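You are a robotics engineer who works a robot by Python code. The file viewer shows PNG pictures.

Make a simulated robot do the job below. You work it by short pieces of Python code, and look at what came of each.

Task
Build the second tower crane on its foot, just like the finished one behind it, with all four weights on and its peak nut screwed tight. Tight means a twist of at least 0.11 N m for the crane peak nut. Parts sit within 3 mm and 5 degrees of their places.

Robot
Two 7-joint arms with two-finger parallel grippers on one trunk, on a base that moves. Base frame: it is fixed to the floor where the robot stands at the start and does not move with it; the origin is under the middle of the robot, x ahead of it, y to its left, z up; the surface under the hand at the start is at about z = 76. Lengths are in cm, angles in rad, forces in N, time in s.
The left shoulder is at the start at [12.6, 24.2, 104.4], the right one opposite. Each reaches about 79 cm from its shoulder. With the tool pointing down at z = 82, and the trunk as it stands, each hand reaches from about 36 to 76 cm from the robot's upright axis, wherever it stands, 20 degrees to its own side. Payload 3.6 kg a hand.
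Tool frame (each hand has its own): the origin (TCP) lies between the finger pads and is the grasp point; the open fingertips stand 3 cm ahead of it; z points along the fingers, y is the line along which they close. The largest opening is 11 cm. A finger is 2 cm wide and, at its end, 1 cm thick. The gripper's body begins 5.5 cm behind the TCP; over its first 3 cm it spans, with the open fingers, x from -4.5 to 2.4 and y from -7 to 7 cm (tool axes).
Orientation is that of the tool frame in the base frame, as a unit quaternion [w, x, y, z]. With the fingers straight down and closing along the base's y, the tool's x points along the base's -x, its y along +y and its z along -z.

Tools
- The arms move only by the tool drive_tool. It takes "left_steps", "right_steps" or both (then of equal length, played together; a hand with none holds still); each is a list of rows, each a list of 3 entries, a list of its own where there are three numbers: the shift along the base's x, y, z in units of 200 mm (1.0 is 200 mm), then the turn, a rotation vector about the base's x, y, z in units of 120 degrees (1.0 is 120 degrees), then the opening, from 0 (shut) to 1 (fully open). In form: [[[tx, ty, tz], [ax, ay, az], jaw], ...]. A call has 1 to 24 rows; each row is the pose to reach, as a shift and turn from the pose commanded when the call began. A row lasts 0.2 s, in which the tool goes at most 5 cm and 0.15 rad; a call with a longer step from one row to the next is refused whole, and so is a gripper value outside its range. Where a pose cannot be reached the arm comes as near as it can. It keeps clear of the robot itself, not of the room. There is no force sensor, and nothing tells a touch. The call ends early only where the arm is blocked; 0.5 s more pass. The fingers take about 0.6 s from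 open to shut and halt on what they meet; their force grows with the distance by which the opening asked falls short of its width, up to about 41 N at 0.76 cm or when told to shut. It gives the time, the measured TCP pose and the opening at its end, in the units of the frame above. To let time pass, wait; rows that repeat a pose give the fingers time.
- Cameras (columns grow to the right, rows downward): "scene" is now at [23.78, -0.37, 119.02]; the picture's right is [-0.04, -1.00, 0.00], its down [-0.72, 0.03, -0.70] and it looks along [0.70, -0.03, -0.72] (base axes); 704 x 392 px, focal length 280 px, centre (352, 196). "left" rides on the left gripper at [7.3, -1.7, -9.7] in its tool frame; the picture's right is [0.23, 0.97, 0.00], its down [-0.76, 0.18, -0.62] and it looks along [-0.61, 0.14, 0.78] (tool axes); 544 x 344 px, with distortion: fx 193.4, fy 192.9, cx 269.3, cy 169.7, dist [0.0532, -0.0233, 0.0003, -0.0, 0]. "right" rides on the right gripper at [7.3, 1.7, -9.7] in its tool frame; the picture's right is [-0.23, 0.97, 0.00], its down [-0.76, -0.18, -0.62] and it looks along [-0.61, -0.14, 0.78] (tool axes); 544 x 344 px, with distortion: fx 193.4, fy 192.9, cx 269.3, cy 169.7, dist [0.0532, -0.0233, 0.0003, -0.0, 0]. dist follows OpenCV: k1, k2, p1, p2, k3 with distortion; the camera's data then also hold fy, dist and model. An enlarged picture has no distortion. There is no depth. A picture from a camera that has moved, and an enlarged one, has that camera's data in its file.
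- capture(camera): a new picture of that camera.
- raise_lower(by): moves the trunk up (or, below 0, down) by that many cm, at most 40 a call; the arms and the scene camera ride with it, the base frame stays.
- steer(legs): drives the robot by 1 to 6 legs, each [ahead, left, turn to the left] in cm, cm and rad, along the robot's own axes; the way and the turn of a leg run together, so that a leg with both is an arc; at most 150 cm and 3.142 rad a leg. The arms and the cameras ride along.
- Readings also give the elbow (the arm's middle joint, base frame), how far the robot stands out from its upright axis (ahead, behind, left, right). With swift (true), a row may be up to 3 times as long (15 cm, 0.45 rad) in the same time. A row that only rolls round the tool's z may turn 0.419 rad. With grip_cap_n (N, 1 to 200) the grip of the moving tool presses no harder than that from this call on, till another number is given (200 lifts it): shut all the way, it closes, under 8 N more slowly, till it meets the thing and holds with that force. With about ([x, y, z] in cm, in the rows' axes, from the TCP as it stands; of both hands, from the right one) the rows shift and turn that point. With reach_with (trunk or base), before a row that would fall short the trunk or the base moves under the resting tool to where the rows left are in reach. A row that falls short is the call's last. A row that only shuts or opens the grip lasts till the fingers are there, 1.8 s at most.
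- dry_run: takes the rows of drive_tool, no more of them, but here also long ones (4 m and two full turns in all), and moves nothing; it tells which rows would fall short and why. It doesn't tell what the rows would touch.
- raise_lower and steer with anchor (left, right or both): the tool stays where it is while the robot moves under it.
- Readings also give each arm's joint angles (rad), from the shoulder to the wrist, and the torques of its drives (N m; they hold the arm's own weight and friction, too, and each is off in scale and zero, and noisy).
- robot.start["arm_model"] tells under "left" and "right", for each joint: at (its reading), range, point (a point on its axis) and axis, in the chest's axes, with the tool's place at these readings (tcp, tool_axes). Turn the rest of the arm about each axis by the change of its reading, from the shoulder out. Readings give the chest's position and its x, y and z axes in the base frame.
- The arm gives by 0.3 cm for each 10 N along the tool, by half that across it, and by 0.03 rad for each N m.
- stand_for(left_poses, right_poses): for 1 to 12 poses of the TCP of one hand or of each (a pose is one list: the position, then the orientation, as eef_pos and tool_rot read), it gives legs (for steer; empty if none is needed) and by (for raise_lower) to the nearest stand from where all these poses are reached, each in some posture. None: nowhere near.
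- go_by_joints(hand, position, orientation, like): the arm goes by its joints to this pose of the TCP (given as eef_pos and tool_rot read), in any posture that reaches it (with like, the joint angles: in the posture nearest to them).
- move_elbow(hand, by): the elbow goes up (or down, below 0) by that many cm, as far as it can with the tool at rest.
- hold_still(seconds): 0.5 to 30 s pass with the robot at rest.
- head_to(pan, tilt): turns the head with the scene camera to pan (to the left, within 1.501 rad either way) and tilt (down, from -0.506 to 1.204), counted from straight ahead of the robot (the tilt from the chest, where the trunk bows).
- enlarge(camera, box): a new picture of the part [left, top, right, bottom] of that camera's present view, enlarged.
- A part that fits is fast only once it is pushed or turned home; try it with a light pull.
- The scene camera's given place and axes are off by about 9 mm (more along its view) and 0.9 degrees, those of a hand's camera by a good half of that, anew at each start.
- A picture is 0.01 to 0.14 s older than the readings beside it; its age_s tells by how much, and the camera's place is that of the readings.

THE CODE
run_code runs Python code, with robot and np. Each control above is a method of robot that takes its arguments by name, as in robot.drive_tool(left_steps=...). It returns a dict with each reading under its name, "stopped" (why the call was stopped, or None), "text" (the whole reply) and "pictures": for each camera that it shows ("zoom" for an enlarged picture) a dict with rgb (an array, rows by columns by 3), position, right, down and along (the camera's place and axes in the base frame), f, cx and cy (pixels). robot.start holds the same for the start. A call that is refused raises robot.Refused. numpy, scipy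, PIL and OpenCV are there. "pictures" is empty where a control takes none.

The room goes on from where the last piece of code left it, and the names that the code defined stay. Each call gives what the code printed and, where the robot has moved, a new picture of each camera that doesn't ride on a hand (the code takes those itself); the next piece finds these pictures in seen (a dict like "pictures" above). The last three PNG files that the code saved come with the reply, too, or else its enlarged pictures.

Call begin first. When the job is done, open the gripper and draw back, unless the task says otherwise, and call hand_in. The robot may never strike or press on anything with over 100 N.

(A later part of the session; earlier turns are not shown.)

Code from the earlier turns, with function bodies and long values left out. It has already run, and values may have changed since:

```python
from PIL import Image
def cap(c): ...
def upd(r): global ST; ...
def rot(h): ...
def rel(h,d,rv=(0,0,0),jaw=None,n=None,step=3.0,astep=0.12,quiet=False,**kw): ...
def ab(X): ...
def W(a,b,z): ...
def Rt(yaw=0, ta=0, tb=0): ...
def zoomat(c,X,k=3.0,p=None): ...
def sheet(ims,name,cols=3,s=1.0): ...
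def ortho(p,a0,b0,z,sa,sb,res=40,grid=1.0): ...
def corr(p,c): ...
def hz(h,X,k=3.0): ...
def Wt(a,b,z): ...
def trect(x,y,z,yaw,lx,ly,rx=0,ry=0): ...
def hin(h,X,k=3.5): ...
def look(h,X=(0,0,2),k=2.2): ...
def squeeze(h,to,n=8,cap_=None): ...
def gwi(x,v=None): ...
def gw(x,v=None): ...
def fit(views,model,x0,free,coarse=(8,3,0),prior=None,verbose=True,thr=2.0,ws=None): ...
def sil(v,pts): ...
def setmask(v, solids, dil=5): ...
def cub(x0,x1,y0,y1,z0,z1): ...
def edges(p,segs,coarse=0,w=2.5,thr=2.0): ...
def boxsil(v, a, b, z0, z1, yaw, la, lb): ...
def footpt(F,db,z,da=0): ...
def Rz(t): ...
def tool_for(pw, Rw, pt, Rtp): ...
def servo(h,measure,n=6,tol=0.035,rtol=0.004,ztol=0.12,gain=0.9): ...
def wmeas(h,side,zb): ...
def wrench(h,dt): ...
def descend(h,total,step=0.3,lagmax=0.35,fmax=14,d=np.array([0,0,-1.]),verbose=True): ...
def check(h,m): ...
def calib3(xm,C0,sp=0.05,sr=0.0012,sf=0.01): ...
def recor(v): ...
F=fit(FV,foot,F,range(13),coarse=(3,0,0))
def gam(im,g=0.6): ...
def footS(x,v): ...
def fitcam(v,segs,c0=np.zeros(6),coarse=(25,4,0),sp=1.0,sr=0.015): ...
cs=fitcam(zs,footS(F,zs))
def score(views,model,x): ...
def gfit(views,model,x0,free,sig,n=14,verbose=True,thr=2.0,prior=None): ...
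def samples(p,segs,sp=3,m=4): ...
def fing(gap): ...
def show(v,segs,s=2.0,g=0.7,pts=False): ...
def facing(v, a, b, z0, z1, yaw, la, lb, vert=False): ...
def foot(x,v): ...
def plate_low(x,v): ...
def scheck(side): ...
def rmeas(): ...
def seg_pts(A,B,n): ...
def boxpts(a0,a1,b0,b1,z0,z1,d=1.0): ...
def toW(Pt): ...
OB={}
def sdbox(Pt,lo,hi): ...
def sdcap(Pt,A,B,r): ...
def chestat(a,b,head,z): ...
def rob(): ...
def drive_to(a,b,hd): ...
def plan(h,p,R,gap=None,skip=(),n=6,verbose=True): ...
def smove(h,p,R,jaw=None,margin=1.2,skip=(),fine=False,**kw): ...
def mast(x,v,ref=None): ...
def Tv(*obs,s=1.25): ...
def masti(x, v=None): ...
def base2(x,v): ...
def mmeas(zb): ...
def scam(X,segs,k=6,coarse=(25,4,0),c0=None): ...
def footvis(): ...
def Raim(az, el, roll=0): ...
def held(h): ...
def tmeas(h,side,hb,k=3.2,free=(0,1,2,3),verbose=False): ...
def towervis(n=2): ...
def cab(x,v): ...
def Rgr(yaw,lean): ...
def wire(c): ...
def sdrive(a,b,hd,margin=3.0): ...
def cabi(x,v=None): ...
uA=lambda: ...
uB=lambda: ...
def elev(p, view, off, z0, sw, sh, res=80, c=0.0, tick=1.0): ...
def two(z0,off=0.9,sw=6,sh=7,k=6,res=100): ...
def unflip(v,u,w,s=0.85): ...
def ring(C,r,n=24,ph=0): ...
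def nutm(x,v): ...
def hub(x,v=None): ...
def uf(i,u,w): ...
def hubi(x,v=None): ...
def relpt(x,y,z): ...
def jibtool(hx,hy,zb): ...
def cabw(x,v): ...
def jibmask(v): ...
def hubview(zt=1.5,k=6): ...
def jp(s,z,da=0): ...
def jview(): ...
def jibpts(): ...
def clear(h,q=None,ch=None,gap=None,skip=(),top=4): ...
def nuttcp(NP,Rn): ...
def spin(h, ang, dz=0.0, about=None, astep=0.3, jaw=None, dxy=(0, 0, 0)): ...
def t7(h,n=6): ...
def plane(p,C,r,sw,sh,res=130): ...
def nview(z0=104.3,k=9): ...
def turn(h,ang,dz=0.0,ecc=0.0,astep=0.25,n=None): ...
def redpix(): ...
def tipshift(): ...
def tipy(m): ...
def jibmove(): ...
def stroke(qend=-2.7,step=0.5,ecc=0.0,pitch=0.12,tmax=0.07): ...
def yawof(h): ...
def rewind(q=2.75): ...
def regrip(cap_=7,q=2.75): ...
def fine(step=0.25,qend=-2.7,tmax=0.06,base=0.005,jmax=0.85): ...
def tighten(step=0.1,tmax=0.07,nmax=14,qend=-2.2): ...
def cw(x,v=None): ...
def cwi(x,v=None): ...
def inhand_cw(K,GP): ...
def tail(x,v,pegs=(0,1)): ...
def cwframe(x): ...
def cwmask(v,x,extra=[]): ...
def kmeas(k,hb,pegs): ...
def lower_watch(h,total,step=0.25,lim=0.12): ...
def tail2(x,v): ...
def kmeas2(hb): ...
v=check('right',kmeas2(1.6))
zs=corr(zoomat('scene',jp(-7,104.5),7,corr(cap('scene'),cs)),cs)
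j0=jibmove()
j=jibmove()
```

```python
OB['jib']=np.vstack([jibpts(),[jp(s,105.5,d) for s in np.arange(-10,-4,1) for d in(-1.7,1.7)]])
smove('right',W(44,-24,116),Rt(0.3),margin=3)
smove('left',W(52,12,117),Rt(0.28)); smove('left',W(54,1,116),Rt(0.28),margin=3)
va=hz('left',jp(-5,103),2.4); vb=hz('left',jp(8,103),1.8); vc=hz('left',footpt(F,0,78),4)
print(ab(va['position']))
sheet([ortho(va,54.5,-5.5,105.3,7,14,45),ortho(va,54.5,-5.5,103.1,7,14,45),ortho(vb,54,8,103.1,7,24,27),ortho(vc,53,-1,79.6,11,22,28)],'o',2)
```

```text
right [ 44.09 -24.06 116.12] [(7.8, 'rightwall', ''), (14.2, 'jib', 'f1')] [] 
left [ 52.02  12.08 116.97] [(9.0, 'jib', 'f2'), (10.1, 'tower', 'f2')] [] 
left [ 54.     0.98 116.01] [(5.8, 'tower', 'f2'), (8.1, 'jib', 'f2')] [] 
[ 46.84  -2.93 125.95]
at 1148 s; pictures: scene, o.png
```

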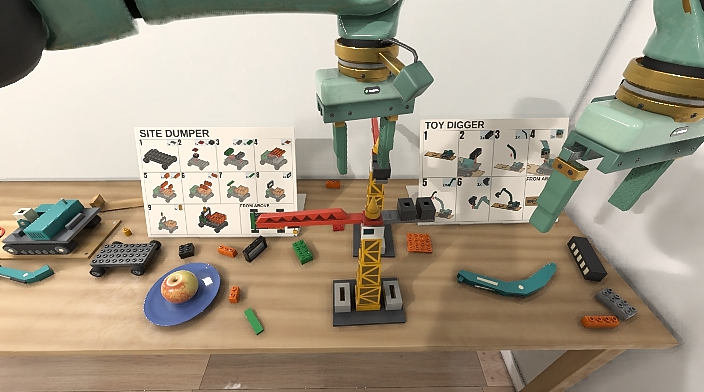

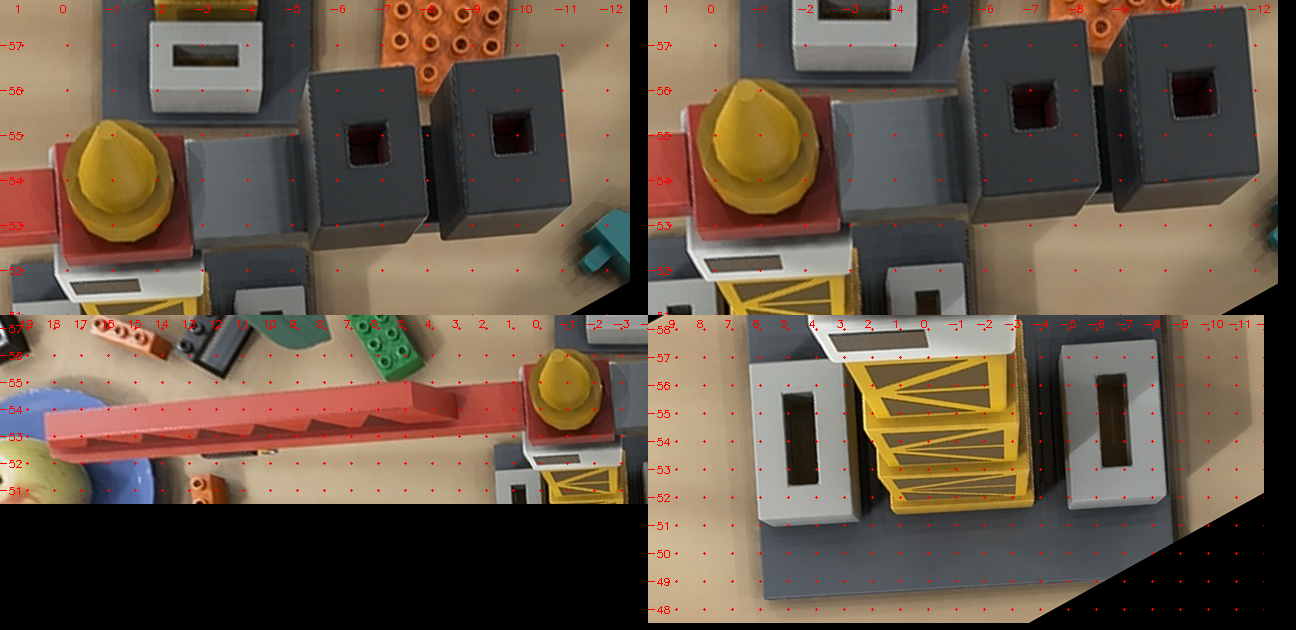

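```python
r=smove('left',W(50,14,117),Rt(0))
r=smove('left',W(44,28,116),Rt(-0.4),jaw=1.0)
r=robot.hold_still(seconds=1.0)
print(r['text'])
```

```text
left [ 49.89  14.1  117.14] [(9.2, 'jib', 'f1'), (12.1, 'tower', 'f2')] [] 
left [ 44.11  27.97 115.9 ] [(13.3, 'jib', 'f2'), (24.1, 'tower', 'f2')] [] 
time_s: 1151.7
left_eef_pos: [50.98, 11.36, 115.91]
left_tool_rot: [0.003, 0.363, 0.932, 0.002]
left_finger_gap: 11.0
left_joint angles: [2.286, 0.991, -1.758, 2.009, 2.7, -2.114, 1.342]
left_joint torques: [10.37, -4.14, 6.84, -2.18, -0.02, -0.02, -0.01]
left_elbow: [42.29, 38.48, 129.91]
right_eef_pos: [33.4, -37.55, 116.11]
right_tool_rot: [-0.001, 0.021, 1.0, 0.002]
right_finger_gap: 10.99
right_joint angles: [2.368, 0.974, -1.857, 2.002, 2.7, -2.047, 1.381]
right_joint torques: [12.09, -4.8, 6.93, -3.12, 0.1, -0.14, -0.03]
right_elbow: [9.03, -52.71, 131.16]
trunk travel left (down, up): [-31.4, 44.9]
robot x, y, heading: [3.6, 0.67, -0.345]
stands out: [46.4, 30.9, 55.6, 55.4]
chest position: [8.26, -1.01, 119.79]
chest axes: [[0.9321, -0.3348, -0.1378], [0.3381, 0.9411, 0.0], [0.1297, -0.0466, 0.9905]]
head pan, tilt: [0.0, 0.698]
at 1152 s; pictures: scene
```

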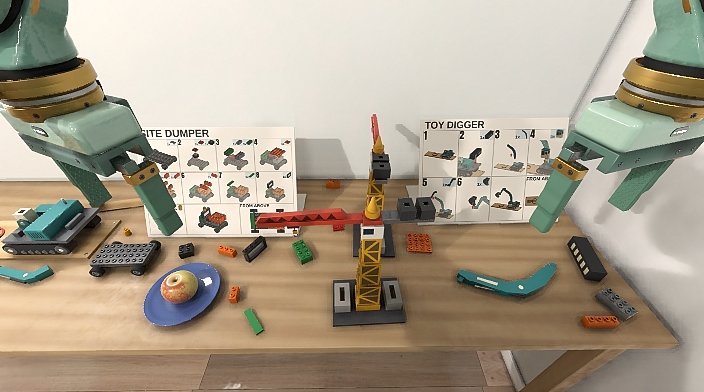

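```python
from PIL import Image
a=robot.enlarge(camera='scene',box=[240,100,460,340])
b=robot.enlarge(camera='scene',box=[325,180,445,260])
c=robot.enlarge(camera='scene',box=[315,240,425,335])
for n,x in zip('abc',(a,b,c)):
    Image.fromarray(x['pictures']['zoom']['rgb']).save(f'fin_{n}.png')
```

```text
at 1152 s; pictures: fin_a.png, fin_b.png, fin_c.png
```

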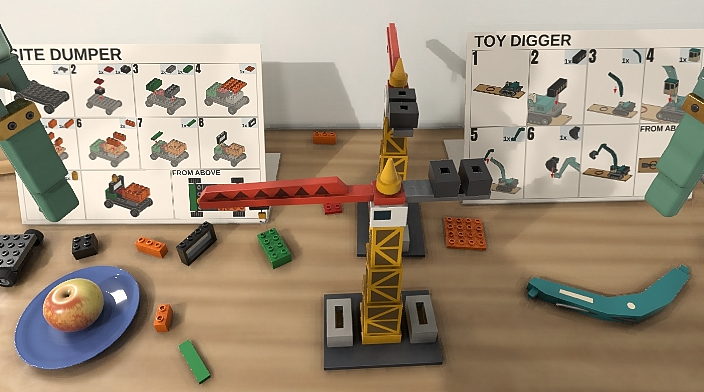

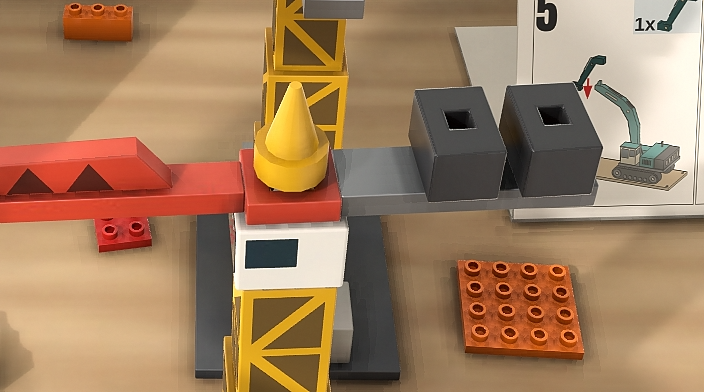

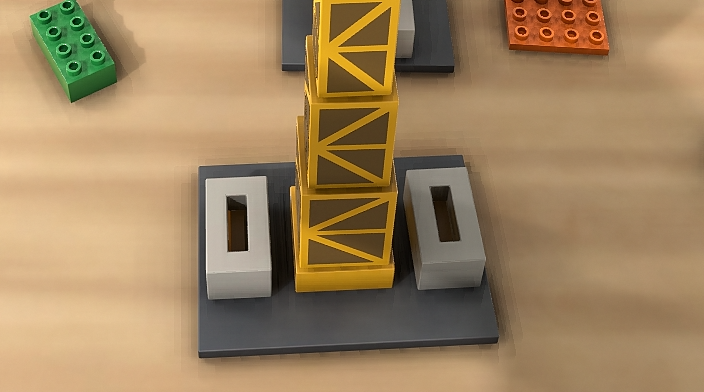

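Request:
hand_in()

```text
Handed in.
```

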